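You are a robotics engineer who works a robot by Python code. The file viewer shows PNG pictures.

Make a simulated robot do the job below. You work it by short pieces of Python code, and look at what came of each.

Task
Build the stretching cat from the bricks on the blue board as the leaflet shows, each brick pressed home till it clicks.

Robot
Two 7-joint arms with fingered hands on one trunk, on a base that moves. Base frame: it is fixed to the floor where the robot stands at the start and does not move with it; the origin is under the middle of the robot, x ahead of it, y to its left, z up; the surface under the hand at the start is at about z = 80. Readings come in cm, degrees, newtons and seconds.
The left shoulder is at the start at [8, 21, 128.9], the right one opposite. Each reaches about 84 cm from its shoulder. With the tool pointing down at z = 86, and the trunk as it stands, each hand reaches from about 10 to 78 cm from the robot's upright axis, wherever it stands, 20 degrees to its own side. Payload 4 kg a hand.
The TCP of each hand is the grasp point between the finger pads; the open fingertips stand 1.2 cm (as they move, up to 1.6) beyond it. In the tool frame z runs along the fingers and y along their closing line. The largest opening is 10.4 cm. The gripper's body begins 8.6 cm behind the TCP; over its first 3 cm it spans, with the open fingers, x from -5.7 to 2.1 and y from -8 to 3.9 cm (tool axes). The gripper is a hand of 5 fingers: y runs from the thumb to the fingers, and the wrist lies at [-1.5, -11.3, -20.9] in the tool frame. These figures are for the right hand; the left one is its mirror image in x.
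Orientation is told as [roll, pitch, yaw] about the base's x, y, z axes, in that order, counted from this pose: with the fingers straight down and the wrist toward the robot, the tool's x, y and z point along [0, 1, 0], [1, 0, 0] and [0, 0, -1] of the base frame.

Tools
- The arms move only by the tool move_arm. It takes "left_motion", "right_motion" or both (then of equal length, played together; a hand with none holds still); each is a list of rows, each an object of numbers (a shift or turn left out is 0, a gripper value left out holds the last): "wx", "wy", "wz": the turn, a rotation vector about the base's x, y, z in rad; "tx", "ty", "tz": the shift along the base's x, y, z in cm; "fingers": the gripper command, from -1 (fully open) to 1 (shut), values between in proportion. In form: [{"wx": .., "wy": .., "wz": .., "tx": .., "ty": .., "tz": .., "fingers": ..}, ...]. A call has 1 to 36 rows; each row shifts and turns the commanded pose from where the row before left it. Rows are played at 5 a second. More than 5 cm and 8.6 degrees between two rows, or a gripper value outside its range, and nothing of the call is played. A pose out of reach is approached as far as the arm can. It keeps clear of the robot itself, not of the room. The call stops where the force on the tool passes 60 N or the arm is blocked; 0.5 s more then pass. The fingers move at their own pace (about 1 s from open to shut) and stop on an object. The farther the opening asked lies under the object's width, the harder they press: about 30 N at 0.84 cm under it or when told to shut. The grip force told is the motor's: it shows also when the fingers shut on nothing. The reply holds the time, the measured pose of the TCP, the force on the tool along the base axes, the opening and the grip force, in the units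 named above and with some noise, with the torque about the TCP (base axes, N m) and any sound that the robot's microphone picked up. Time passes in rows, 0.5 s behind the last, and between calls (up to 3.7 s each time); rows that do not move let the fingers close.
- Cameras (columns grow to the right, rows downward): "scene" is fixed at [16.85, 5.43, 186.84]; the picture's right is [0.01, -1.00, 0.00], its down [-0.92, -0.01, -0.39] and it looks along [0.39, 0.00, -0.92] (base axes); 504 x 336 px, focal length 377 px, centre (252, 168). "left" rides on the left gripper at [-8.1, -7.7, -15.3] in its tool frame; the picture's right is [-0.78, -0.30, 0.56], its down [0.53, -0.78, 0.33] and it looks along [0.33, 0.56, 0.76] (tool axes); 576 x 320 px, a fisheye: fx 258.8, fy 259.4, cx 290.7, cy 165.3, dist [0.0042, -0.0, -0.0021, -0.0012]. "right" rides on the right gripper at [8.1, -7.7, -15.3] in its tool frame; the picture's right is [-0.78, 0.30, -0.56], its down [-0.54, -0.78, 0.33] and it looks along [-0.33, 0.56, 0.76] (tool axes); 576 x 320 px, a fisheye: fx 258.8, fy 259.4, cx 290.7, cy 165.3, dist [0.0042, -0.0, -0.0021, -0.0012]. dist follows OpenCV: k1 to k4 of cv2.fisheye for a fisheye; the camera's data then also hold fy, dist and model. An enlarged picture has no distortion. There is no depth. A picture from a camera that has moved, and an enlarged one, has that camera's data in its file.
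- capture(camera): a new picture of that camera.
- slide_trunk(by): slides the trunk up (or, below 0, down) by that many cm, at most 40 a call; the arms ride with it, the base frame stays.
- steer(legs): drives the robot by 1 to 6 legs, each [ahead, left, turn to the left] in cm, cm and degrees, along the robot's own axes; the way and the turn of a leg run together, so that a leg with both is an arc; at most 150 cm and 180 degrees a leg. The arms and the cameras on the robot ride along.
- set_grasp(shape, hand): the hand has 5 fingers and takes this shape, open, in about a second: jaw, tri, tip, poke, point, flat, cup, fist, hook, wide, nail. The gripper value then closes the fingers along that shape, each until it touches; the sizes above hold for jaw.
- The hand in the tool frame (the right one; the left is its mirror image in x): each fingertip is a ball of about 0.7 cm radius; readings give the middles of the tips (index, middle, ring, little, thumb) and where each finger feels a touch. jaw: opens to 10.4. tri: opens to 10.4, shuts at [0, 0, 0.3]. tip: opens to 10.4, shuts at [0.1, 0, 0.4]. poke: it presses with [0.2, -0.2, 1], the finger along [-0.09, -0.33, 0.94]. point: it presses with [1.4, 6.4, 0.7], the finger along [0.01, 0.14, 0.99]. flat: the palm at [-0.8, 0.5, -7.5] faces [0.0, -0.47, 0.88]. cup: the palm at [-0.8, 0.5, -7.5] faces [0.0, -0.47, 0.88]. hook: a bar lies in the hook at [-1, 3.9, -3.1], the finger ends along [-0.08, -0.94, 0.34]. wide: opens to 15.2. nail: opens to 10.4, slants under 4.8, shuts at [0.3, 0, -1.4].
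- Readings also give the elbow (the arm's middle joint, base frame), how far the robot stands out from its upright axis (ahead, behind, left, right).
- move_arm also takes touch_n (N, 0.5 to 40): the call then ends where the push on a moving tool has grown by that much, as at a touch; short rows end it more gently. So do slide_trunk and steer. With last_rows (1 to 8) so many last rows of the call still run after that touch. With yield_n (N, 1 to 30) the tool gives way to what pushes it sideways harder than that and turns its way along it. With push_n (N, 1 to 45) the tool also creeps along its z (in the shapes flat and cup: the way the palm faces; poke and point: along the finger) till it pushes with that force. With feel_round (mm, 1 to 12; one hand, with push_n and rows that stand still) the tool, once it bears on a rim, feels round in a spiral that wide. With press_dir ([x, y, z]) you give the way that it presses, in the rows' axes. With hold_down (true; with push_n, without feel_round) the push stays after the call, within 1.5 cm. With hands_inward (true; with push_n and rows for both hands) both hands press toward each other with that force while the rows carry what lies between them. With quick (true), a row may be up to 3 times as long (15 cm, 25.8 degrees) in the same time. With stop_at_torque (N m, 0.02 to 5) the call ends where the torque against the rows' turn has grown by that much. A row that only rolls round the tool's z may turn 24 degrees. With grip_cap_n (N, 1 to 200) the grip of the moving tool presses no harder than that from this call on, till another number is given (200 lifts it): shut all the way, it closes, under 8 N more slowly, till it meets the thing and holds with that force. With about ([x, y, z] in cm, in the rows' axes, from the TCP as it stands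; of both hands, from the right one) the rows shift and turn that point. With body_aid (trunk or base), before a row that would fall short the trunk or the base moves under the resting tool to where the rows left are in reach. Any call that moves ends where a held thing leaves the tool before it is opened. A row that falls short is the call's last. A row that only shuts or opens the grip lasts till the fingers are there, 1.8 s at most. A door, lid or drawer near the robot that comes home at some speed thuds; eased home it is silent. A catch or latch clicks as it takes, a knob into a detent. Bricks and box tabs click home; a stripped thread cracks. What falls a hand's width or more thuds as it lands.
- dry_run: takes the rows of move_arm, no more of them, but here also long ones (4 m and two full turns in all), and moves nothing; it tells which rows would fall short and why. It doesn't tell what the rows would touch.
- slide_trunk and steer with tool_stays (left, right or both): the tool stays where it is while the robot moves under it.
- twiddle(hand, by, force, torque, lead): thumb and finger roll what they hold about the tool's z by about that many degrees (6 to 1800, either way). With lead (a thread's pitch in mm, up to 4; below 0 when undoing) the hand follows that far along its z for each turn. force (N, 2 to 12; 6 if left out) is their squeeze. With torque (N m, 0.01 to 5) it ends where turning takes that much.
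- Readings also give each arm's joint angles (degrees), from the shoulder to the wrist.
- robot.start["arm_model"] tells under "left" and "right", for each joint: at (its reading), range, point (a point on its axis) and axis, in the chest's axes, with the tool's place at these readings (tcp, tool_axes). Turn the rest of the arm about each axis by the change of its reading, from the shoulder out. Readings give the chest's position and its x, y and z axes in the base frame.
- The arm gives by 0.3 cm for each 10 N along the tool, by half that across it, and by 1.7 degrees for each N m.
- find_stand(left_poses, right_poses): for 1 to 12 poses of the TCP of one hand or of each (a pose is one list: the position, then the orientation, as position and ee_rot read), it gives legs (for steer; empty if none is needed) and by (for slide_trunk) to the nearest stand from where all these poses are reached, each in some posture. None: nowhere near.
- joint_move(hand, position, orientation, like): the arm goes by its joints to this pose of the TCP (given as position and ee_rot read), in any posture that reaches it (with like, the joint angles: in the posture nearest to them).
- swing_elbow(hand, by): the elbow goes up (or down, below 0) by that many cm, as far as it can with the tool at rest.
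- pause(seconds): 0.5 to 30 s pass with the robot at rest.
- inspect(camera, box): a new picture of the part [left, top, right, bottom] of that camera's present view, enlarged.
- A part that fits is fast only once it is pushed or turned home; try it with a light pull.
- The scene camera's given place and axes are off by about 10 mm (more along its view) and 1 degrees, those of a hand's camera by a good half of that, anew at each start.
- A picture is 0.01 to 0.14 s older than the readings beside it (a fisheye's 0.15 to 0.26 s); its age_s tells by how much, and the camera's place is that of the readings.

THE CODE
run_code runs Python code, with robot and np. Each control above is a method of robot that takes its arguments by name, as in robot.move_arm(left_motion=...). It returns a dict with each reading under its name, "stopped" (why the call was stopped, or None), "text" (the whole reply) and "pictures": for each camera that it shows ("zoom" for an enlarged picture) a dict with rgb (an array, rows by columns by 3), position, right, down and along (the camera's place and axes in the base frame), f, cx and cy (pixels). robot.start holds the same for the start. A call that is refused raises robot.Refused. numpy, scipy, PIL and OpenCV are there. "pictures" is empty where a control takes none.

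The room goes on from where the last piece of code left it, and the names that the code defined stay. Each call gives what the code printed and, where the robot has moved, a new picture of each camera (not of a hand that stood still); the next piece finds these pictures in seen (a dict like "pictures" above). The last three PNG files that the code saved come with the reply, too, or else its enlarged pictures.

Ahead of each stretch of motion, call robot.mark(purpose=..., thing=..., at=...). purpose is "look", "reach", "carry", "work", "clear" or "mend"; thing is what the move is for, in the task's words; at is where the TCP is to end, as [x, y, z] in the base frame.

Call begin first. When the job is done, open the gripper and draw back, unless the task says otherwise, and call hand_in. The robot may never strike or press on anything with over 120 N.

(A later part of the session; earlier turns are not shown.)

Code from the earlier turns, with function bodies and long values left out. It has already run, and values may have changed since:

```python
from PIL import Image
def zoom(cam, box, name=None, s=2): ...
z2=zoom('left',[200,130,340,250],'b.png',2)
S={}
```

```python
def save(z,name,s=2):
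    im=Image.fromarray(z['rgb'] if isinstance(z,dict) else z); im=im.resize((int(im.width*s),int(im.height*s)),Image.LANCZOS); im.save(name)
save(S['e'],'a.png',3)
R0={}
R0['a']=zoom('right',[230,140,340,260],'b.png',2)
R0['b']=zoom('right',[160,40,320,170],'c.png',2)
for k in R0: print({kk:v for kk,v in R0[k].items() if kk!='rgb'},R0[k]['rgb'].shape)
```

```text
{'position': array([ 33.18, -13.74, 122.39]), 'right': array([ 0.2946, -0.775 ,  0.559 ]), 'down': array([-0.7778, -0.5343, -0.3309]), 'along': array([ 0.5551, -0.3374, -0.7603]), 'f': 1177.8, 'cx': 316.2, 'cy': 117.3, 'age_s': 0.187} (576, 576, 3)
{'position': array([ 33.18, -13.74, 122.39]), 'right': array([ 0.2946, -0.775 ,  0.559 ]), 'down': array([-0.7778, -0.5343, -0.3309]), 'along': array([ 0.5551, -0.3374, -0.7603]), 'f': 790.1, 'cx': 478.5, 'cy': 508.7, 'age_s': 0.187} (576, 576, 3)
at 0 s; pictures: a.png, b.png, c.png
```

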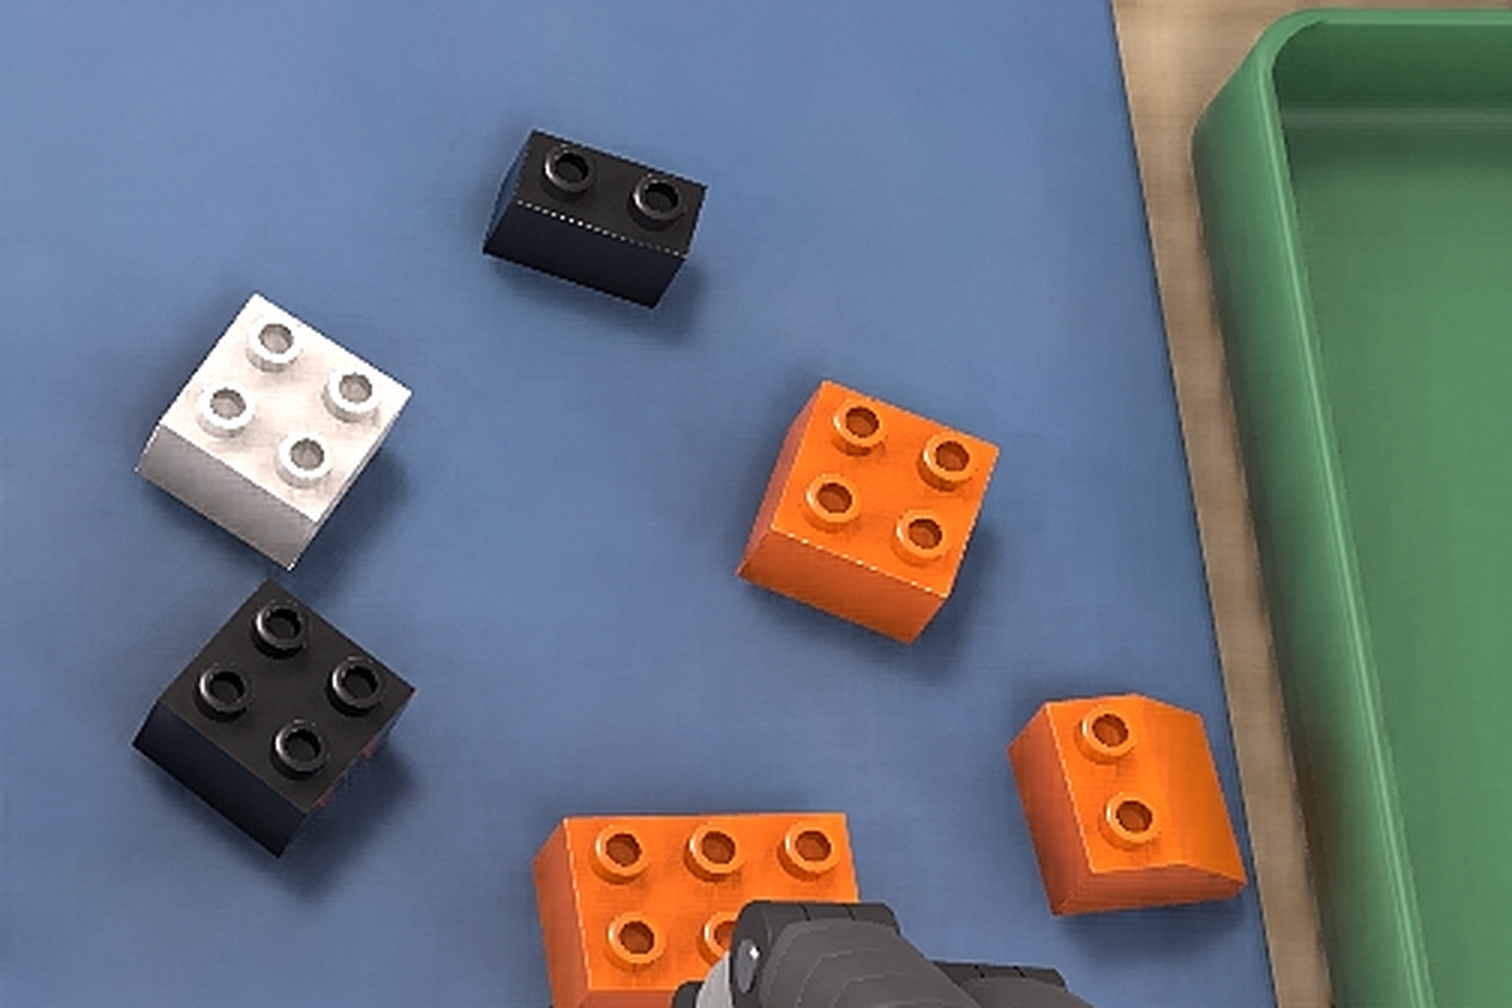

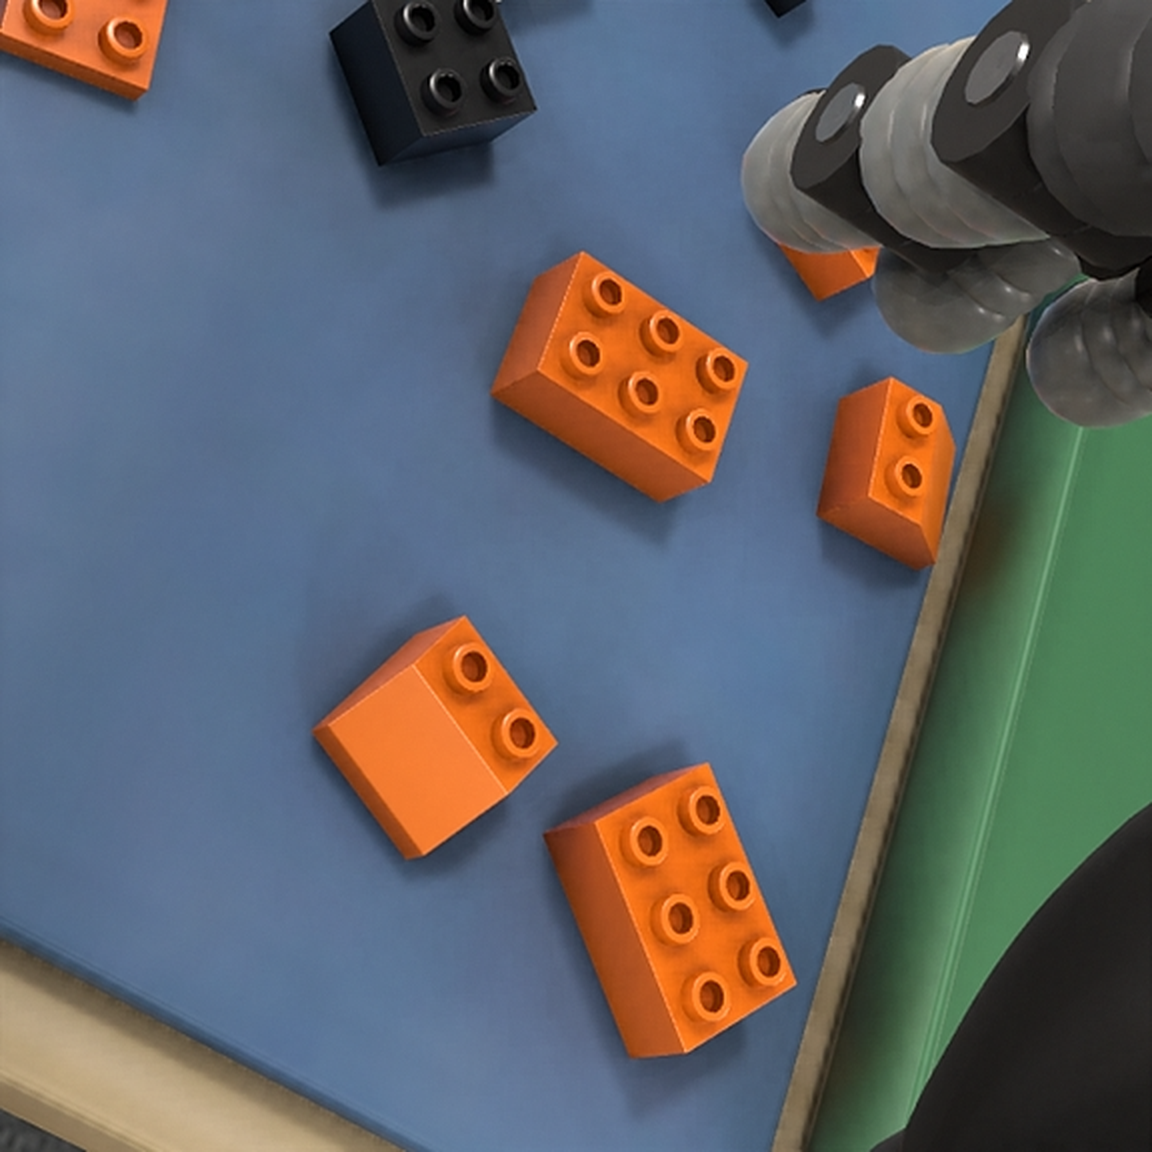

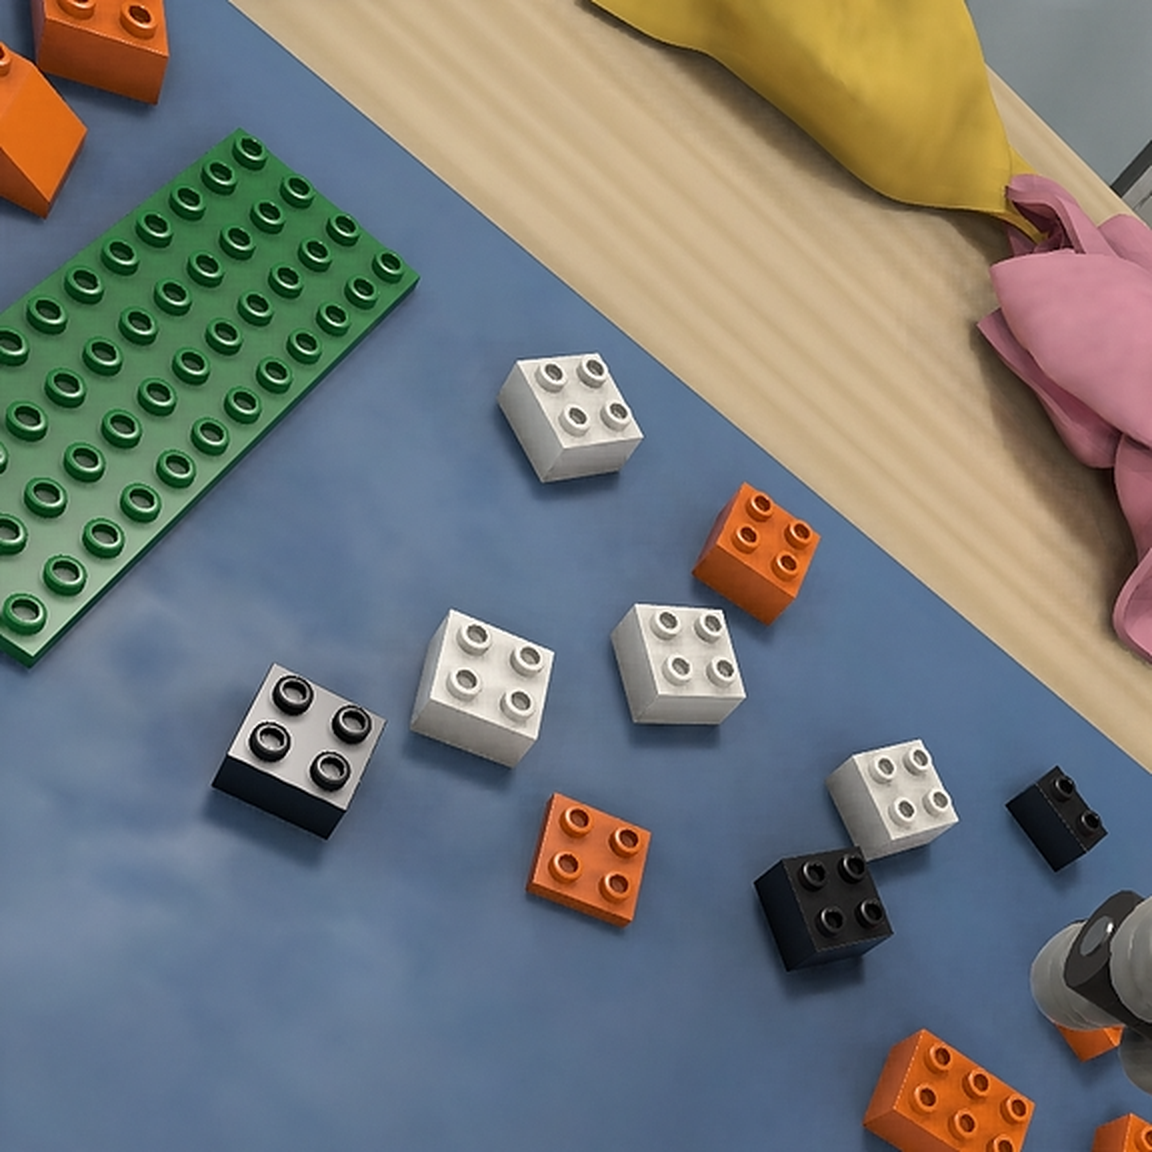

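```python
from scipy.spatial.transform import Rotation as Rot
from scipy.optimize import least_squares, minimize
from scipy import ndimage as ndi
def camR(z):
    R=np.array([z['right'],z['down'],z['along']],float).T
    U,_,Vt=np.linalg.svd(R); return U@Vt
def ray(z,u,v):
    d=camR(z)@np.array([(u-z['cx'])/z['f'],(v-z['cy'])/z['f'],1.]); return d/np.linalg.norm(d)
def onz(z,u,v,h):
    d=ray(z,u,v); p=np.array(z['position'],float); return p+d*(h-p[2])/d[2]
def proj(z,P):
    Q=(np.atleast_2d(P)-np.array(z['position']))@camR(z)
    return np.c_[z['cx']+z['f']*Q[:,0]/Q[:,2], z['cy']+z['f']*Q[:,1]/Q[:,2]]
np.set_printoptions(precision=3,suppress=True,linewidth=160)
for h in (80.5,81,82):
    P=[onz(S['a'],1050/3,274/3,h),onz(S['a'],1322/3,277/3,h),onz(S['b'],1045/3,338/3,h),onz(S['b'],1332/3,343/3,h)]
    print(h,np.array(P), np.linalg.norm(P[0]-P[2])/11,np.linalg.norm(P[0]-P[1])/3,np.linalg.norm(P[2]-P[3])/3)
# triangulate far-right stud
def tri(obs):
    A=np.zeros((3,3));b=np.zeros(3)
    for z,u,v in obs:
        d=ray(z,u,v);M=np.eye(3)-np.outer(d,d);A+=M;b+=M@np.array(z['position'])
    p=np.linalg.solve(A,b); return p,[np.linalg.norm(np.cross(p-np.array(z['position']),ray(z,u,v))) for z,u,v in obs]
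print(tri([(S['a'],1322/3,277/3),(R0['b'],389/2,262/2)]))
print(tri([(S['b'],1332/3,343/3),(R0['b'],23/2,611/2)]))
print(robot.start['pictures']['right'].keys(), robot.start['pictures']['scene'].keys())
for c in ('left','right','scene'):
    print({k:v for k,v in robot.start['pictures'][c].items() if k!='rgb'})
import os; print(os.listdir('.'))
```

```text
80.5 [[75.585  2.409 80.5  ]
 [75.575 -2.431 80.5  ]
 [57.888  2.514 80.5  ]
 [57.849 -2.303 80.5  ]] 1.6088312630377737 1.6132679894795263 1.6057503316005022
81 [[75.309  2.423 81.   ]
 [75.299 -2.394 81.   ]
 [57.696  2.528 81.   ]
 [57.656 -2.266 81.   ]] 1.6012667000180363 1.6056825654176514 1.5982002548109568
82 [[74.757  2.451 82.   ]
 [74.747 -2.32  82.   ]
 [57.31   2.555 82.   ]
 [57.27  -2.194 82.   ]] 1.5861375739785595 1.5905117172939016 1.5831001012318662
(array([76.421, -2.913, 79.648]), [np.float64(0.5223888499471837), np.float64(0.522388849947189)])
(array([58.651, -2.446, 78.355]), [np.float64(0.026464122521840047), np.float64(0.026464122521831744)])
dict_keys(['position', 'right', 'down', 'along', 'f', 'cx', 'cy', 'fy', 'dist', 'model', 'age_s', 'rgb']) dict_keys(['position', 'right', 'down', 'along', 'f', 'cx', 'cy', 'age_s', 'rgb'])
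{'position': array([ 45.16,   8.5 , 119.76]), 'right': array([-0.296, -0.777, -0.555]), 'down': array([-0.778,  0.533, -0.332]), 'along': array([ 0.554,  0.334, -0.762]), 'f': 258.8, 'cx': 290.7, 'cy': 165.3, 'fy': 259.4, 'dist': array([ 0.004, -0.   , -0.002, -0.001]), 'model': 'fisheye', 'age_s': 0.168}
{'position': array([ 33.18, -13.74, 122.39]), 'right': array([ 0.295, -0.775,  0.559]), 'down': array([-0.778, -0.534, -0.331]), 'along': array([ 0.555, -0.337, -0.76 ]), 'f': 258.8, 'cx': 290.7, 'cy': 165.3, 'fy': 259.4, 'dist': array([ 0.004, -0.   , -0.002, -0.001]), 'model': 'fisheye', 'age_s': 0.187}
{'position': array([ 16.85,   5.43, 186.84]), 'right': array([ 0.01, -1.  ,  0.  ]), 'down': array([-0.922, -0.01 , -0.386]), 'along': array([ 0.386,  0.004, -0.922]), 'f': 377.0, 'cx': 252.0, 'cy': 168.0, 'age_s': 0.044}
['now.json', '.link', 'leaf.png', '.new', 'a.png', '.mark', 'c.png', '.shown', 'board.png', 'printed.txt', 'pics', 'b.png']
at 0 s; pictures: none, as the robot has not moved
```

```python
lib = r'''
import numpy as np, cv2
from PIL import Image
from scipy.spatial.transform import Rotation as Rot
from scipy.optimize import least_squares
from scipy import ndimage as ndi
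DIM=dict(H=1.92,hp=0.96,hb=0.4,gap=0.02,ro=0.47,ri=0.30,sh=0.45,shb=0.45,lip=0.45)
KIND={'22':(2,2,'H'),'23':(3,2,'H'),'26':(6,2,'H'),'12':(1,2,'H'),'sl':(2,2,'H'),'pl':(2,2,'hp'),'base':(12,4,'hb')}
def Rz(a): return Rot.from_euler('z',a,degrees=True).as_matrix()
def geom(kind,D=None):
    D=D or DIM
    nx,ny,hk=KIND[kind];h=D[hk];a=nx*.8-D['gap']/2;b=ny*.8-D['gap']/2
    if kind=='sl': prof=[(-a,0),(a,0),(a,D['lip']),(D.get('ridge',0.),h),(-a,h)]
    else: prof=[(-a,0),(a,0),(a,h),(-a,h)]
    prof=np.array(prof,float);n=len(prof);planes=[]
    for i in range(n):
        e=prof[(i+1)%n]-prof[i];nn=np.array([e[1],0,-e[0]]);nn/=np.linalg.norm(nn)
        planes.append((nn,nn@np.array([prof[i][0],0,prof[i][1]])))
    planes+= [(np.array([0,1.,0]),b),(np.array([0,-1.,0]),b)]
    E=[]
    for i in range(n):
        p,q=prof[i],prof[(i+1)%n]
        E.append(([p[0],b,p[1]],[q[0],b,q[1]],i,n)); E.append(([p[0],-b,p[1]],[q[0],-b,q[1]],i,n+1))
        E.append(([p[0],-b,p[1]],[p[0],b,p[1]],i,(i-1)%n))
    st=[((i-(nx-1)/2)*1.6,(j-(ny-1)/2)*1.6) for i in range(nx) for j in range(ny) if not(kind=='sl' and i==1)]
    return dict(planes=planes,E=E,studs=np.array(st),h=h,sh=D['shb'] if kind=='base' else D['sh'],ro=D['ro'],ri=D['ri'])
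NS={'22':1}
def samples(kind,D=None,nc=16):
    g=geom(kind,D);g0=geom(kind,DIM0);P=[];T=[];F=[];ty=[]
    for (p,q,f1,f2),(p0,q0,_,_) in zip(g['E'],g0['E']):
        p=np.array(p);q=np.array(q);L=np.linalg.norm(np.array(q0)-np.array(p0));m=max(1,int(L/0.2))
        s=(np.arange(m)+.5)/m
        if m>4: s=s[1:-1]
        for x in s: P.append(p+(q-p)*x);T.append((q-p)/np.linalg.norm(q-p));F.append((f1,f2));ty.append(1 if (p[2]==0 and q[2]==0) else 0)
    for sx,sy in g['studs']:
        for r,t in ((g['ro'],2),(g['ri'],3)):
            for a in (np.arange(nc)+.5)*2*np.pi/nc:
                P.append([sx+r*np.cos(a),sy+r*np.sin(a),g['h']+g['sh']]);T.append([-np.sin(a),np.cos(a),0]);F.append((-1,-1));ty.append(t)
    return np.array(P),np.array(T),np.array(F),np.array(ty),g
DIM0=dict(DIM)
_cache={}
def samp(kind,D=None):
    key=(kind,tuple((D or DIM).values()))
    if key not in _cache:
        if len(_cache)>3000:_cache.clear()
        _cache[key]=samples(kind,D)
    return _cache[key]
def occl(o,C,P,eps=0.03):
    """are points P hidden by object o, seen from C"""
    g=samp(o['kind'])[4];c=(C-o['t'])@o['R'];p=(P-o['t'])@o['R'];d=c-p;L=np.linalg.norm(d,axis=1);d=d/L[:,None]
    t0=np.full(len(p),eps);t1=L.copy()
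    for n,k in g['planes']:
        den=d@n;num=k-0.004-p@n
        with np.errstate(divide='ignore',invalid='ignore'): t=num/den
        t1=np.where(den>0,np.minimum(t1,t),t1);t0=np.where(den<0,np.maximum(t0,t),t0)
    hid=t1>t0
    dz=np.where(np.abs(d[:,2])<1e-6,1e-6,d[:,2])
    ta=(g['h']-p[:,2])/dz;tb=(g['h']+g['sh']-0.01-p[:,2])/dz
    lo=np.maximum(np.minimum(ta,tb),eps);hi=np.maximum(ta,tb)
    ok=np.where(hi>lo)[0]
    if len(ok):
        q=p[ok,None,:2]-g['studs'][None];dd=d[ok,None,:2]
        ts=np.clip(-(q*dd).sum(2)/np.maximum((dd*dd).sum(2),1e-9),lo[ok,None],hi[ok,None])
        hid[ok]|=(np.linalg.norm(q+dd*ts[...,None],axis=2)<g['ro']+0.04).any(1)
    return hid
def camR(z):
    R=np.array([z['right'],z['down'],z['along']],float).T
    U,_,Vt=np.linalg.svd(R); return U@Vt
CORR={'scene':np.zeros(6),'left':np.zeros(6),'right':np.zeros(6)}
def cam(z,corr=None):
    c=CORR[z['cam']] if corr is None else corr
    if 'R0' not in z: z['R0']=camR(z)
    R=z['R0']; return R@Rot.from_rotvec(np.radians(c[3:])).as_matrix(), np.array(z['position'],float)+R@c[:3]
def prj(z,P,RC=None):
    R,C=RC or cam(z);Q=(np.atleast_2d(P)-C)@R
    if z.get('model')=='fisheye':
        r=np.hypot(Q[:,0],Q[:,1]);th=np.arctan2(r,Q[:,2]);k=z['dist']
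        td=th*(1+k[0]*th**2+k[1]*th**4+k[2]*th**6+k[3]*th**8)/np.maximum(r,1e-9)
        return np.c_[z['cx']+z['f']*Q[:,0]*td,z['cy']+z['fy']*Q[:,1]*td]
    return np.c_[z['cx']+z['f']*Q[:,0]/Q[:,2],z['cy']+z['f']*Q[:,1]/Q[:,2]]
def back(z,u,v,h):
    R,C=cam(z);d=R@np.array([(u-z['cx'])/z['f'],(v-z['cy'])/z['f'],1.]);return C+d*(h-C[2])/d[2]
def grads(z,sig):
    k=('g',sig)
    if k not in z:
        I=np.sqrt(z['rgb'].astype(np.float32)/255.+0.02)
        z[k]=(np.stack([ndi.gaussian_filter(I[...,c],sig,order=(0,1)) for c in range(3)],-1)*sig*2.5,np.stack([ndi.gaussian_filter(I[...,c],sig,order=(1,0)) for c in range(3)],-1)*sig*2.5)
    return z[k]
def dropg(z):
    for k in [k for k in z if isinstance(k,tuple)]: del z[k]
def bil(A,uv):
    sh=uv.shape[:-1];uv=uv.reshape(-1,2)-0.5
    x=np.clip(uv[:,0],0,A.shape[1]-1.001);y=np.clip(uv[:,1],0,A.shape[0]-1.001);i=y.astype(int);j=x.astype(int);a=(y-i)[:,None];b=(x-j)[:,None]
    return (A[i,j]*(1-a)*(1-b)+A[i+1,j]*a*(1-b)+A[i,j+1]*(1-a)*b+A[i+1,j+1]*a*b).reshape(sh+(3,))
def caps_hid(caps,C,P):
    hid=np.zeros(len(P),bool)
    for c,r in caps:
        d=P-C;L=np.linalg.norm(d,axis=1);d=d/L[:,None];t=np.minimum(d@(c-C),L)
        hid|=np.linalg.norm(C+d*t[:,None]-c,axis=1)<r
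    return hid
def visible(z,o,others=(),RC=None,margin=6):
    R,C=RC or cam(z);P,T,F,ty,g=samp(o['kind']);c=(C-o['t'])@o['R']
    fr=np.array([n@c-k>0 for n,k in g['planes']]+[True])
    v=fr[F[:,0]]|fr[F[:,1]];W=P@o['R'].T+o['t'];uv=prj(z,W,(R,C));h,w=z['rgb'].shape[:2]
    v&=(uv[:,0]>margin)&(uv[:,1]>margin)&(uv[:,0]<w-margin)&(uv[:,1]<h-margin)&((W-C)@R[:,2]>1)
    idx=np.where(v)[0]
    for q in [o]+[q for q in others if q is not o]:
        if len(idx)==0:break
        if q is not o and np.linalg.norm(q['t']-o['t'])>25: continue
        idx=idx[~occl(q,C,W[idx])]
    if len(idx) and z.get('caps'): idx=idx[~caps_hid(z['caps'],C,W[idx])]
    return idx
def pn(z,o,idx,RC=None,D=None):
    P,T,F,ty,g=samp(o['kind'],D);W=P[idx]@o['R'].T+o['t'];uv=prj(z,W,RC);t=prj(z,W+T[idx]@o['R'].T*0.01,RC)-uv
    t/=np.linalg.norm(t,axis=1)[:,None]+1e-12;return uv,np.c_[-t[:,1],t[:,0]]
def match(z,o,others=(),rng=4,sig=1.0,RC=None,thr=0.035):
    idx=visible(z,o,others,RC)
    if len(idx)<8: return None
    uv,n=pn(z,o,idx,RC);s=np.arange(-rng,rng+.01,0.25);Q=uv[:,None]+n[:,None]*s[None,:,None]
    gx,gy=grads(z,sig);a=bil(gx,Q);b=bil(gy,Q)
    gn=np.linalg.norm(a*n[:,None,0,None]+b*n[:,None,1,None],axis=2);gt=np.linalg.norm(-a*n[:,None,1,None]+b*n[:,None,0,None],axis=2)
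    pk=np.zeros_like(gn,bool);pk[:,1:-1]=(gn[:,1:-1]>=gn[:,:-2])&(gn[:,1:-1]>gn[:,2:])
    sc=np.where(pk&(gn>thr)&(gn>2*gt),np.sqrt(gn)*np.exp(-.5*(s/(0.6*rng))**2),0)
    j=sc.argmax(1);ok=sc.max(1)>0;r=np.arange(len(j));j=np.clip(j,1,len(s)-2)
    y0,y1,y2=gn[r,j-1],gn[r,j],gn[r,j+1];off=s[j]+0.25*np.clip(.5*(y0-y2)/np.minimum(y0-2*y1+y2,-1e-9),-1,1)
    if ok.sum()<6:return None
    ty=samp(o['kind'])[3][idx]
    w=np.minimum(1,np.sqrt(y1/0.12))*np.array([1,.7,.7,.7])[ty]
    return dict(idx=idx[ok],q=(uv+n*off[:,None])[ok],n=n[ok],w=w[ok],off=off[ok],ty=ty[ok],nvis=len(idx))
def resid(z,o,m,RC=None,D=None):
    P=samp(o['kind'],D)[0];uv=prj(z,P[m['idx']]@o['R'].T+o['t'],RC);return ((uv-m['q'])*m['n']).sum(1)*m['w']
def moved(o,x):
    g=dict(o);c=o['t']+o['R'][:,2]*1.2;dR=Rot.from_rotvec(np.radians(x[3:6])).as_matrix()
    g['R']=dR@o['R'];g['t']=c+x[:3]+dR@(o['t']-c);return g
def score(z,o,idx,sig,RC=None):
    uv,n=pn(z,o,idx,RC);gx,gy=grads(z,sig);a=bil(gx,uv);b=bil(gy,uv)
    gn=np.linalg.norm(a*n[:,0,None]+b*n[:,1,None],axis=1);gt=np.linalg.norm(-a*n[:,1,None]+b*n[:,0,None],axis=1)
    return np.mean(np.tanh(gn/0.15)-np.tanh(gt/0.15))
def coarse(z,o,others=(),rng=0.6,yaws=(0,),step=None,sig=1.5,ax=None):
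    """search a shift in the xy plane (or the axes ax) and a yaw"""
    RC=cam(z);idx=visible(z,o,others,RC,margin=10)
    if len(idx)<20:return o,0
    if len(idx)>500: idx=idx[::len(idx)//400]
    pxcm=z['f']/((o['t']-RC[1])@RC[0][:,2]);step=step or sig*1.2/pxcm
    ax=np.eye(3)[:2] if ax is None else np.array(ax)
    g=np.arange(-rng,rng+1e-9,step);G=np.stack(np.meshgrid(g,g),-1).reshape(-1,2)@ax
    gx,gy=grads(z,sig);best=(-9,None);c=o['t']+o['R'][:,2]*1.2
    duv=prj(z,c+G,RC)-prj(z,c,RC)
    for y in yaws:
        q=moved(o,np.array([0,0,0,0,0,y]));uv,n=pn(z,q,idx,RC);Q=uv[None]+duv[:,None]
        ii=np.clip(Q[...,1].astype(int),0,gx.shape[0]-1);jj=np.clip(Q[...,0].astype(int),0,gx.shape[1]-1);a=gx[ii,jj];b=gy[ii,jj]
        gn=np.linalg.norm(a*n[None,:,0,None]+b*n[None,:,1,None],axis=2);gt=np.linalg.norm(-a*n[None,:,1,None]+b*n[None,:,0,None],axis=2)
        s=(np.tanh(gn/0.15)-np.tanh(gt/0.15)).mean(1);k=s.argmax()
        if s[k]>best[0]:best=(s[k],moved(o,np.r_[G[k],0,0,y]))
    return best[1],best[0]
def fit(zs,o,others=(),sd=(5,5,1e-4,1e-3,1e-3,30),rngs=(5,3,2,2),prior=None):
    sd=np.array(sd,float);p=prior or o
    def dev(q):
        return np.r_[(q['t']+q['R'][:,2]*1.2)-(p['t']+p['R'][:,2]*1.2),np.degrees(Rot.from_matrix(q['R']@p['R'].T).as_rotvec())]
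    info=None
    for rg in rngs:
        ms=[(z,match(z,o,others,rg),cam(z)) for z in zs];ms=[m for m in ms if m[1]]
        if not ms:return o,None
        def f(x):
            q=moved(o,x);r=np.concatenate([resid(z,q,m,RC) for z,m,RC in ms]);c=max(.5,rg/4)
            return np.r_[np.sign(r)*c*np.sqrt(np.log1p((r/c)**2))/1.5,dev(q)/sd]
        s=least_squares(f,np.zeros(6),x_scale=[.1,.1,.1,1,1,1],diff_step=None,method='lm');o=moved(o,s.x)
        r=np.concatenate([resid(z,o,m,RC)/m['w'] for z,m,RC in ms])
        info=dict(inl=round(float((np.abs(r)<1).sum()/sum(m['nvis'] for z,m,RC in ms)),2),n=len(r),mad=round(float(np.median(np.abs(r))),2))
    return o,info
def overlay(z,objs,others=None,s=2,name=None,col=(0,255,255)):
    im=cv2.resize(z['rgb'],None,fx=s,fy=s,interpolation=cv2.INTER_CUBIC)
    for o in objs:
        idx=visible(z,o,objs if others is None else others)
        if len(idx):
            for p in pn(z,o,idx)[0]*s: cv2.circle(im,(int((p[0]-.5)*16),int((p[1]-.5)*16)),16,col,-1,cv2.LINE_AA,4)
    if name:Image.fromarray(im).save(name)
    return im
def yawof(o): return float(np.degrees(np.arctan2(o['R'][1,0],o['R'][0,0])))
def show(o): return '%s t=%s rpy=%s'%(o['kind'],np.round(o['t'],3),np.round(Rot.from_matrix(o['R']).as_euler('xyz',degrees=True),2))
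'''
open('lib.py','w').write(lib); exec(lib)
def zoom(c,box):
    r=robot.inspect(camera=c,box=[float(b) for b in box]); z=dict(r['pictures']['zoom']); z['cam']=c; return z
for z in S.values(): z['cam']='scene'
for z in R0.values(): z['cam']='right'
# repeatability of given camera pose
for i in range(3):
    r=robot.capture(camera='right'); print(r.keys()); p=r['pictures']['right']; print(p['position'],p['along'].round(4).tolist())
b=zoom('scene',[195,105,415,230])
init={'W1':('22',240,76,-30),'O2':('22',293,73,5),'W2':('22',294,113,47),'W3':('22',356,106,-35),'W4':('22',265,148,17),'K2':('22',356,143,-40),'K3':('22',245,185,5),
'O1':('22',120,70,35),'O3':('22',432,116,-22),'K1':('22',38,96,-7),'T1':('23',110,150,45),'T2':('23',410,168,90),'L':('26',76,238,-30),'S1':('sl',125,106,-75),'S2':('sl',464,153,-90),'PL':('pl',304,167,17),'E':('12',397,78,-20)}
OB={}
for k,(kind,u,v,y) in init.items():
    p=back(b,u,v,80.2+DIM[KIND[kind][2]]); OB[k]=dict(kind=kind,t=np.array([p[0],p[1],80.2]),R=Rz(y))
OB['B']=dict(kind='base',t=np.array([66.5,0.07,80.2]),R=Rz(-0.4))
for k in ['a','b','c','d','e','f']: pass
overlay(b,list(OB.values()),s=3,name='a.png');
```

```text
dict_keys(['stopped', 'text', 'taken', 'pictures'])
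[ 33.18 -13.74 122.39] [0.5551, -0.3374, -0.7603]
dict_keys(['stopped', 'text', 'taken', 'pictures'])
[ 33.18 -13.74 122.39] [0.5551, -0.3374, -0.7603]
dict_keys(['stopped', 'text', 'taken', 'pictures'])
[ 33.18 -13.74 122.39] [0.5551, -0.3374, -0.7603]
at 0 s; pictures: a.png
```

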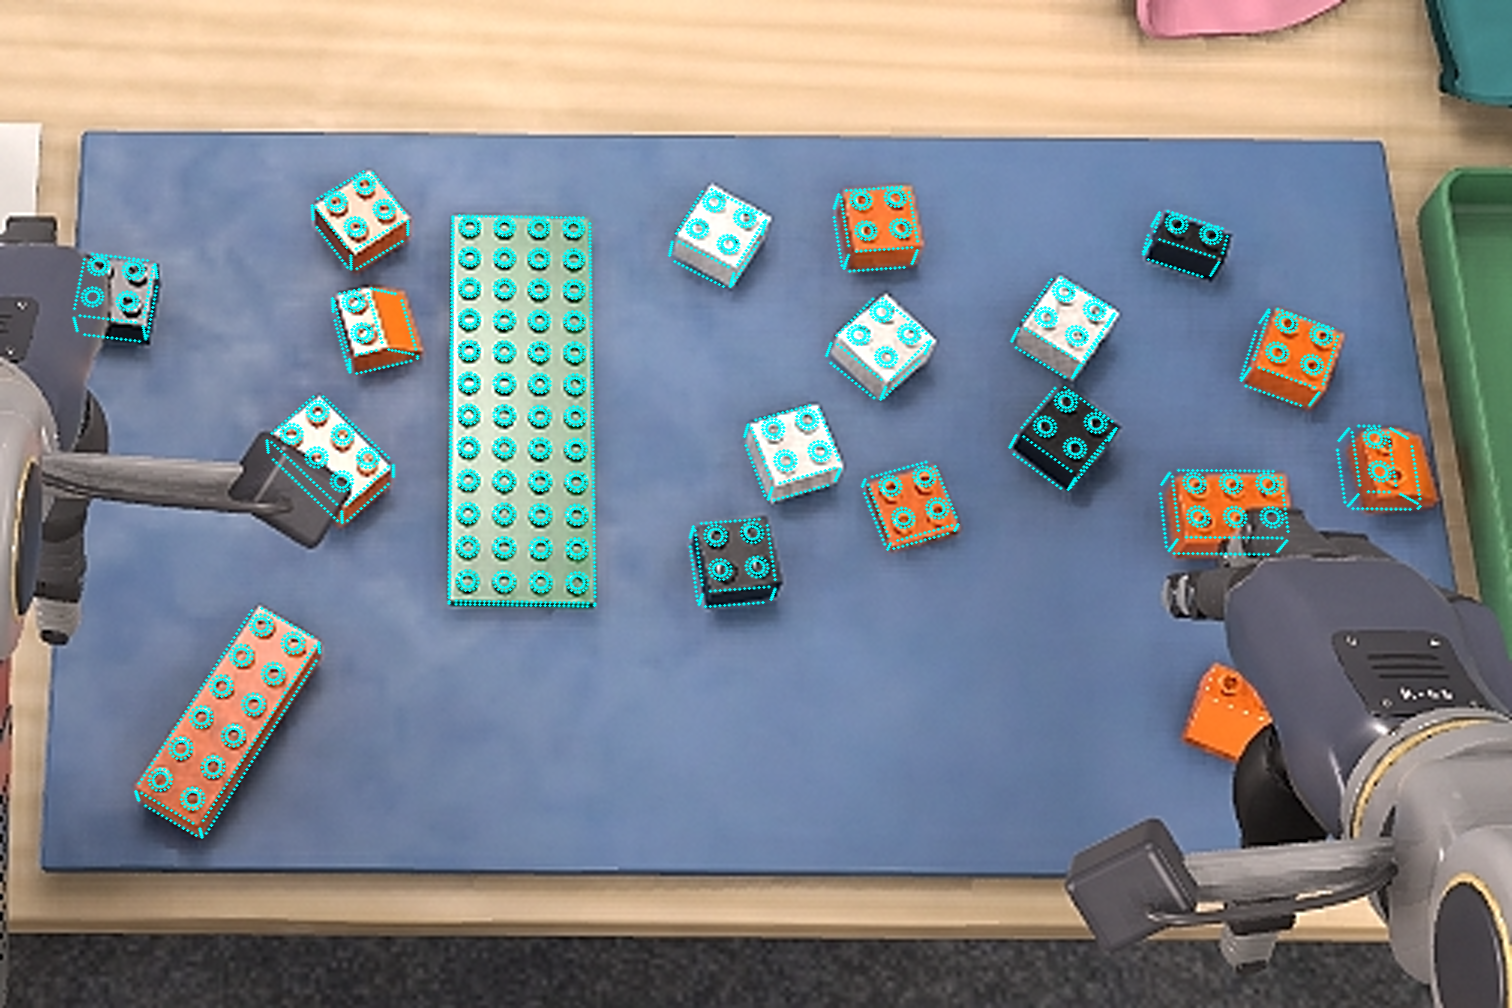

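```python
import time
t0=time.time()
SZ=[S[k] for k in 'abcdef']+[zoom('scene',[230,130,314,186])]
def inview(z,o,m=20):
    uv=prj(z,o['t']+[0,0,1.5])[0];h,w=z['rgb'].shape[:2];return m<uv[0]<w-m and m<uv[1]<h-m
for k,o in OB.items():
    zs=[z for z in SZ if inview(z,o,25 if k!='B' else -100)]
    zs.sort(key=lambda z:np.linalg.norm(prj(z,o['t'])[0]-[252,168]))
    o,sc=coarse(zs[0],o,[],rng=0.8 if k!='B' else .3,yaws=np.arange(-8,9,2) if k!='B' else (0,))
    o,info=fit(zs,o,[],rngs=(3,2,2))
    OB[k]=o;print(k,show(o),round(sc,2),info)
print(time.time()-t0)
full={c:dict(robot.start['pictures'][c],cam=c) for c in ('left','right')}
def zoom_at(c,P,half=48,fz=None):
    fz=fz or full[c];uv=prj(fz,P)[0];h,w=fz['rgb'].shape[:2]
    hx,hy=(half,half) if c!='scene' else (half,half*2/3)
    u=np.clip(uv[0],hx,w-hx);v=np.clip(uv[1],hy,h-hy)
    return zoom(c,[u-hx,v-hy,u+hx,v+hy])
RZ=[zoom_at('right',p) for p in ([66,0,80],[66,-12,80],[66,-26,80],[52,-32,80],[60,10,80])]
LZ=[zoom_at('left',p) for p in ([66,0,80],[68,12,80],[54,11,80],[66,-11,80])]
for z in RZ+LZ: print(z['f'],z['cx'],z['cy'])
Image.fromarray(np.vstack([np.hstack([overlay(z,list(OB.values()),s=1) for z in RZ[:3]]),np.hstack([overlay(z,list(OB.values()),s=1) for z in LZ[:3]])])).save('a.png')
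overlay(S['c'],list(OB.values()),s=3,name='b.png');
```

```text
W1 22 t=[74.857 -9.225 80.2  ] rpy=[  0.     0.   -32.22] 0.6 {'inl': 0.81, 'n': 189, 'mad': 0.3}
O2 22 t=[ 75.352 -16.549  80.2  ] rpy=[-0.    0.    5.84] 0.63 {'inl': 0.89, 'n': 206, 'mad': 0.36}
W2 22 t=[ 69.216 -16.329  80.2  ] rpy=[ 0.   -0.   42.08] 0.62 {'inl': 0.82, 'n': 191, 'mad': 0.34}
W3 22 t=[ 70.238 -24.73   80.2  ] rpy=[  0.     0.   -36.24] 0.64 {'inl': 0.8, 'n': 393, 'mad': 0.29}
W4 22 t=[ 63.878 -12.018  80.2  ] rpy=[-0.  -0.  18.5] 0.63 {'inl': 0.85, 'n': 384, 'mad': 0.27}
K2 22 t=[ 64.783 -24.252  80.2  ] rpy=[  0.     0.   -41.76] 0.53 {'inl': 0.8, 'n': 390, 'mad': 0.4}
K3 22 t=[58.661 -9.252 80.2  ] rpy=[ 0.   -0.   10.36] 0.53 {'inl': 0.87, 'n': 426, 'mad': 0.35}
O1 22 t=[75.421  7.395 80.2  ] rpy=[ 0.    0.   36.81] 0.61 {'inl': 0.89, 'n': 211, 'mad': 0.47}
O3 22 t=[ 68.787 -34.873  80.2  ] rpy=[ -0.     0.   -24.05] 0.63 {'inl': 0.91, 'n': 217, 'mad': 0.32}
K1 22 t=[71.212 18.463 80.2  ] rpy=[ 0.    0.   -6.63] 0.38 {'inl': 0.56, 'n': 151, 'mad': 0.4}
T1 23 t=[63.235  8.708 80.2  ] rpy=[ 0.    0.   43.15] 0.42 {'inl': 0.56, 'n': 380, 'mad': 0.38}
T2 23 t=[ 61.043 -31.114  80.2  ] rpy=[ 0.   -0.   91.75] 0.44 {'inl': 0.7, 'n': 416, 'mad': 0.26}
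L 26 t=[51.142 12.69  80.2  ] rpy=[  0.     0.   -31.31] 0.56 {'inl': 0.9, 'n': 553, 'mad': 0.34}
S1 sl t=[70.047  6.539 80.2  ] rpy=[ -0.    -0.   -73.79] 0.65 {'inl': 0.85, 'n': 324, 'mad': 0.43}
S2 sl t=[ 63.407 -38.841  80.2  ] rpy=[  0.    -0.   -82.31] 0.58 {'inl': 0.73, 'n': 151, 'mad': 0.52}
PL pl t=[ 61.399 -17.199  80.2  ] rpy=[ 0.    0.   15.68] 0.58 {'inl': 0.77, 'n': 175, 'mad': 0.3}
E 12 t=[ 74.471 -30.761  80.2  ] rpy=[ -0.   -0.  -20.8] 0.64 {'inl': 0.88, 'n': 129, 'mad': 0.28}
B base t=[66.497  0.047 80.2  ] rpy=[ 0.   -0.   -0.46] 0.56 {'inl': 0.76, 'n': 4476, 'mad': 0.45}
7.054044246673584
983.4 871.0 739.4
1287.3 715.8 637.1
1485.2 418.8 430.7
1447.8 415.1 0.6
653.2 938.8 673.2
1044.1 -361.6 520.1
1380.0 -128.1 380.2
1129.3 -302.9 17.7
692.1 -394.8 600.1
at 0 s; pictures: a.png, b.png
```

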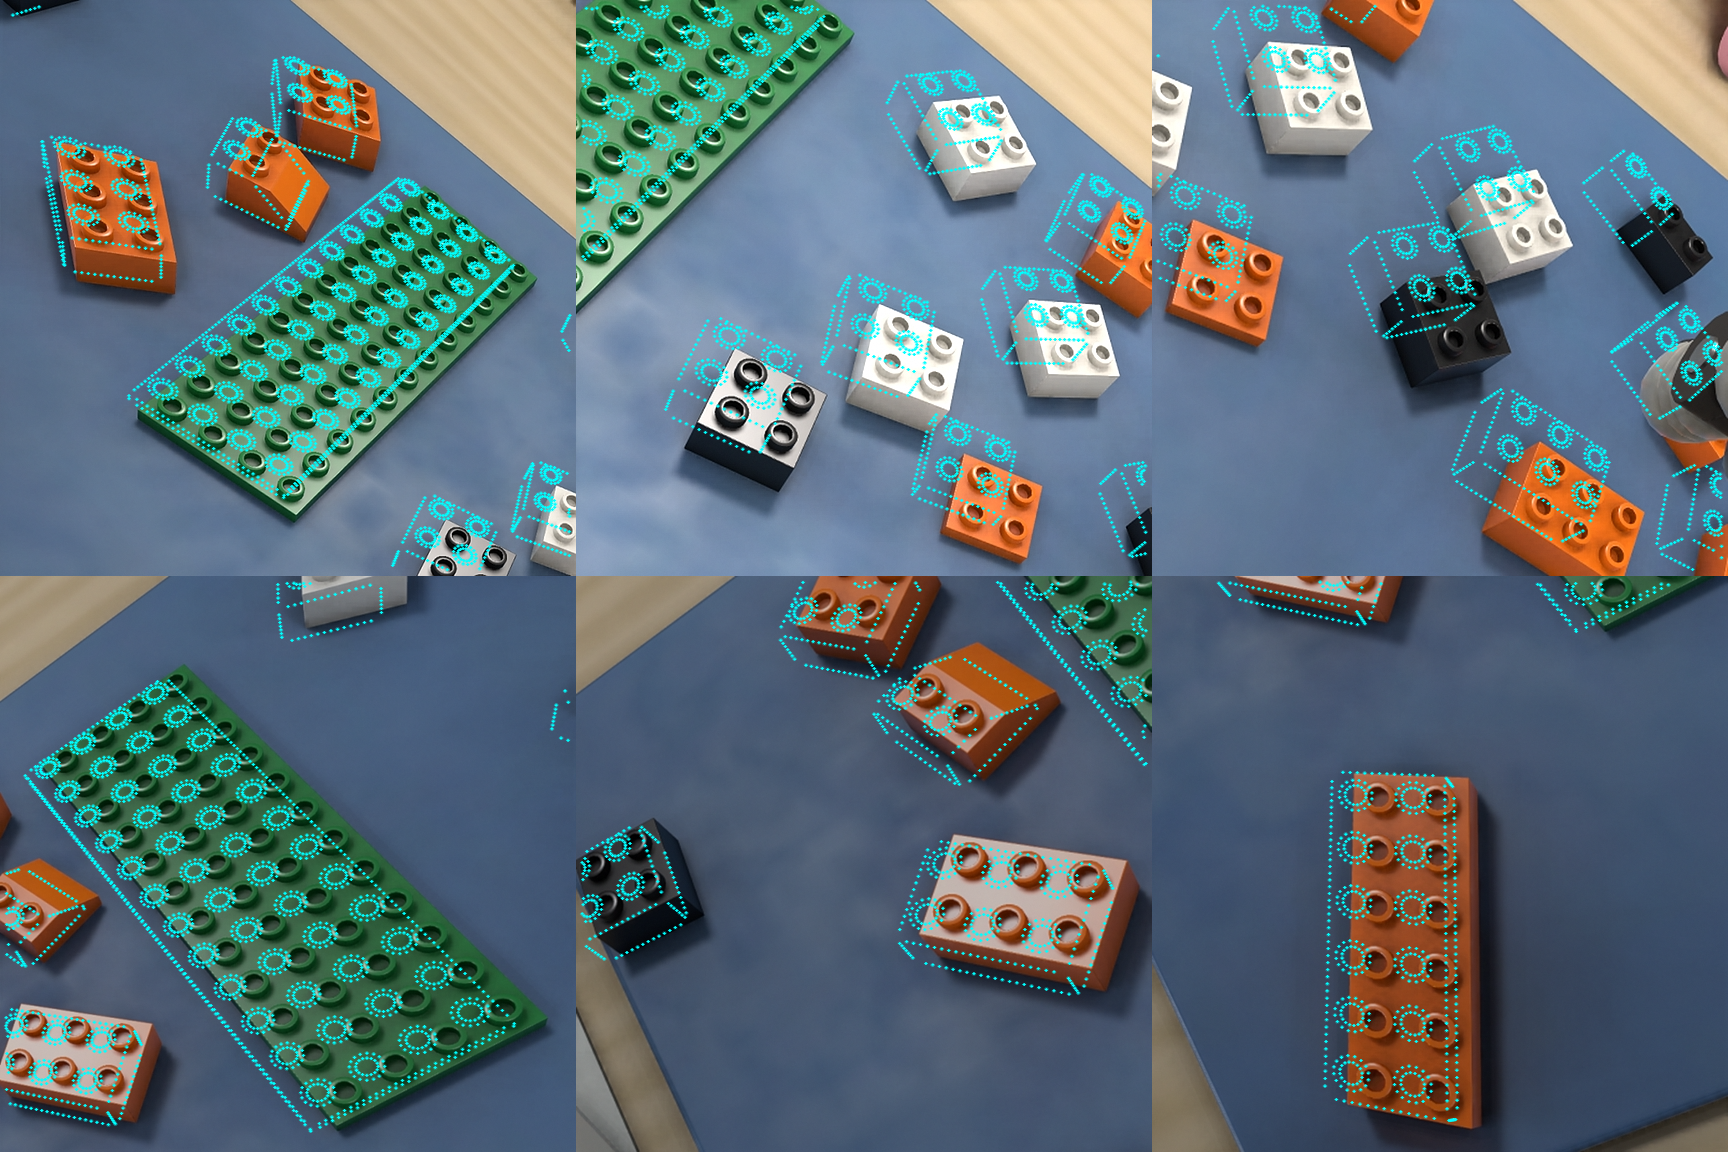

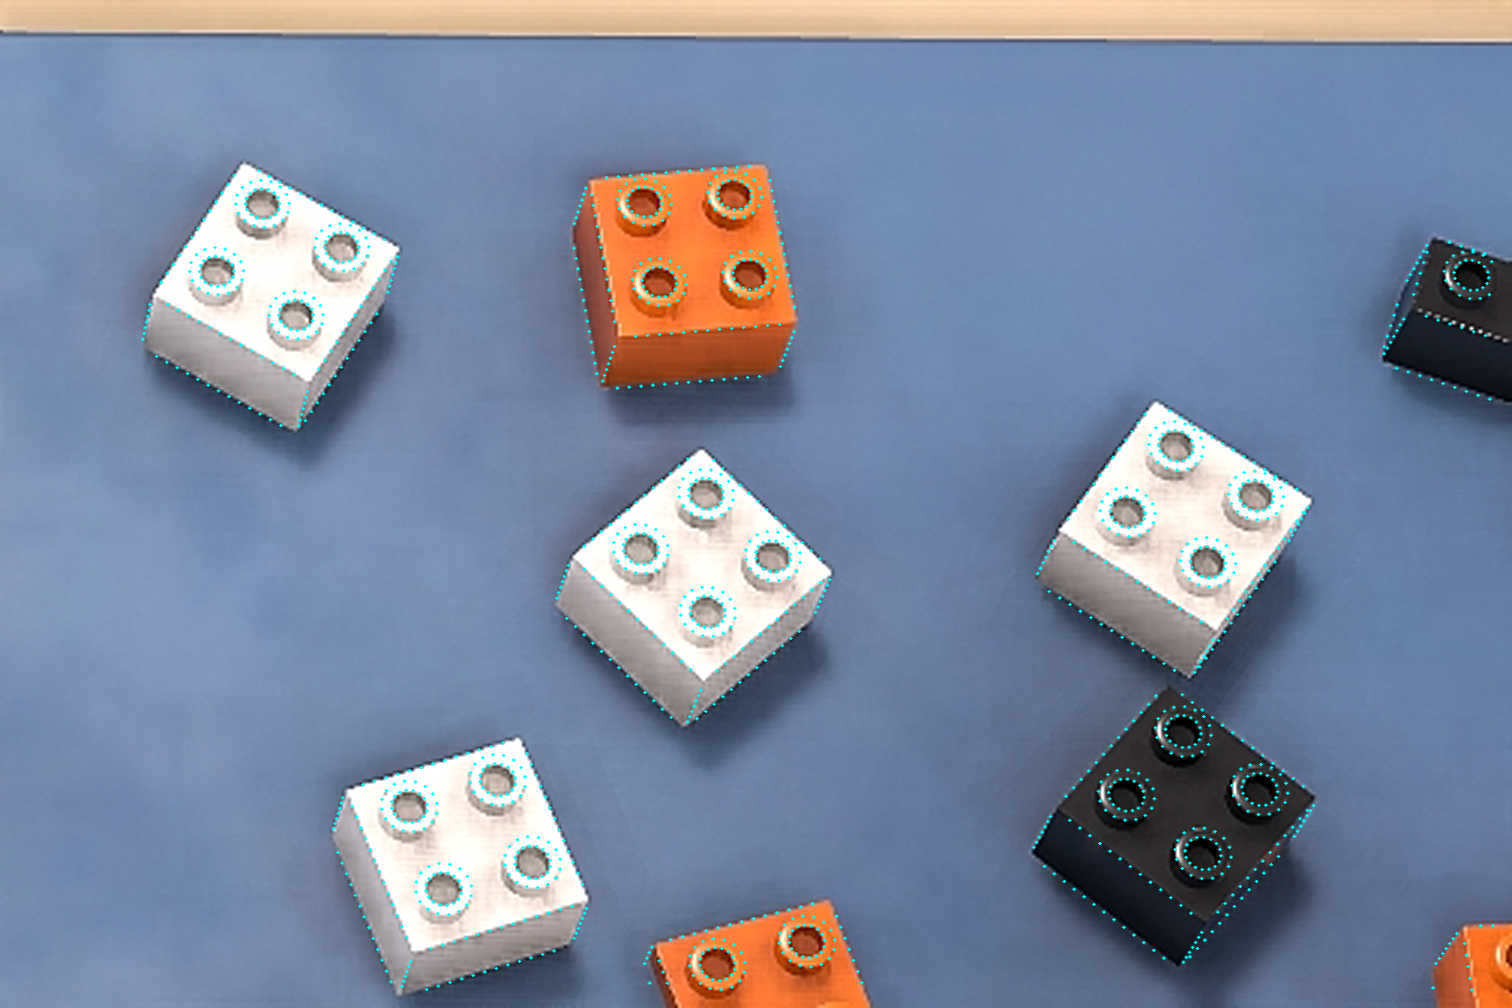

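```python
t0=time.time()
for c,Z in (('right',RZ),('left',LZ)):
    obs=[]
    for z in Z:
        for k,o in OB.items():
            if k=='B' or not inview(z,o,70): continue
            q,sc=coarse(z,o,[],rng=2.5,sig=2.0)
            if sc>0.25: obs.append((z,o['t']+[0,0,1.5],prj(z,q['t']+[0,0,1.5])[0])); print(c,k,(q['t']-o['t']).round(2),round(sc,2))
    f=lambda x: np.r_[np.concatenate([prj(z,P,cam(z,x))[0]-uv for z,P,uv in obs]),x/1.0]
    s=least_squares(f,np.zeros(6),loss='soft_l1'); CORR[c]=s.x; print(c,s.x,np.abs(s.fun).round(0))
# hidden ones from the right camera
z=R0['a']
def from_studs(z,kind,uvs,yaw_from,h=80.2):
    P=np.array([back(z,u,v,h+1.92+.45) for u,v in uvs]); g=geom(kind)
    d=P[yaw_from[1]]-P[yaw_from[0]]; return P,np.degrees(np.arctan2(d[1],d[0]))
P,y=from_studs(z,'sl',[(470/2,666/2),(517/2,732/2)],(0,1)); print(P,y)
R=Rz(y-90); OB['S3']=dict(kind='sl',R=R,t=np.r_[(P.mean(0)+R[:,0]*0.8)[:2],80.2])
P,y=from_studs(z,'23',[(646/2,841/2),(708/2,997/2),(705/2,809/2),(767/2,963/2)],(0,1)); print(P,y)
OB['T3']=dict(kind='23',R=Rz(y),t=np.r_[P.mean(0)[:2],80.2])
print(time.time()-t0)
Image.fromarray(np.vstack([np.hstack([overlay(z,list(OB.values()),s=1) for z in RZ[1:4]]),np.hstack([overlay(z,list(OB.values()),s=1) for z in LZ[:3]])])).save('a.png')
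```

```text
right O1 [ 0.45 -0.85  0.  ] 0.54
right T1 [ 0.01 -0.59  0.  ] 0.56
right S1 [ 0.18 -0.83  0.  ] 0.62
right W1 [-0.1 -1.6  0. ] 0.6
right W2 [-0.53 -1.71  0.  ] 0.59
right W4 [-0.6  -1.41  0.  ] 0.55
right K3 [-0.75 -1.25  0.  ] 0.57
right PL [-0.86 -1.59  0.  ] 0.6
right W3 [-0.77 -2.04  0.  ] 0.61
right K2 [-0.95 -1.9   0.  ] 0.51
right T2 [-1.29 -1.98  0.  ] 0.54
right E [-0.83 -2.3   0.  ] 0.62
right K1 [ 0.77 -0.17  0.  ] 0.44
right T1 [ 0.07 -0.53  0.  ] 0.48
right L [ 1.03 -1.04  0.  ] 0.42
right [-1.221 -1.587  1.602  0.427  0.    -1.348] [ 2.  0.  1.  1.  1.  1.  0.  0.  0.  1.  1.  1.  0.  1.  0.  0.  1.  0.  0.  0.  0.  0.  0.  0.  0.  1.  0.  1. 49.  2.  1.  2.  2.  0.  0.  1.]
left T1 [-0.26 -0.61  0.  ] 0.67
left S1 [-0.17 -0.69  0.  ] 0.67
left L [-0.42 -0.5   0.  ] 0.54
left O2 [-0.09 -1.03  0.  ] 0.55
left W2 [-0.18 -0.91  0.  ] 0.57
left W4 [-0.28 -0.86  0.  ] 0.63
left K3 [-0.41 -0.74  0.  ] 0.52
left PL [-0.27 -0.7   0.  ] 0.57
left [-0.673 -0.428  0.846 -0.745  0.431  0.115] [0. 0. 2. 0. 1. 1. 0. 0. 1. 0. 0. 1. 1. 0. 6. 1. 1. 0. 1. 1. 0. 0.]
[[ 52.858 -29.657  82.57 ]
 [ 52.219 -31.087  82.57 ]] -114.07200540792536
[[ 51.709 -34.538  82.57 ]
 [ 49.643 -36.955  82.57 ]
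 [ 52.946 -35.581  82.57 ]
 [ 50.859 -38.031  82.57 ]] -130.51535809459457
11.539392709732056
at 0 s; pictures: a.png
```

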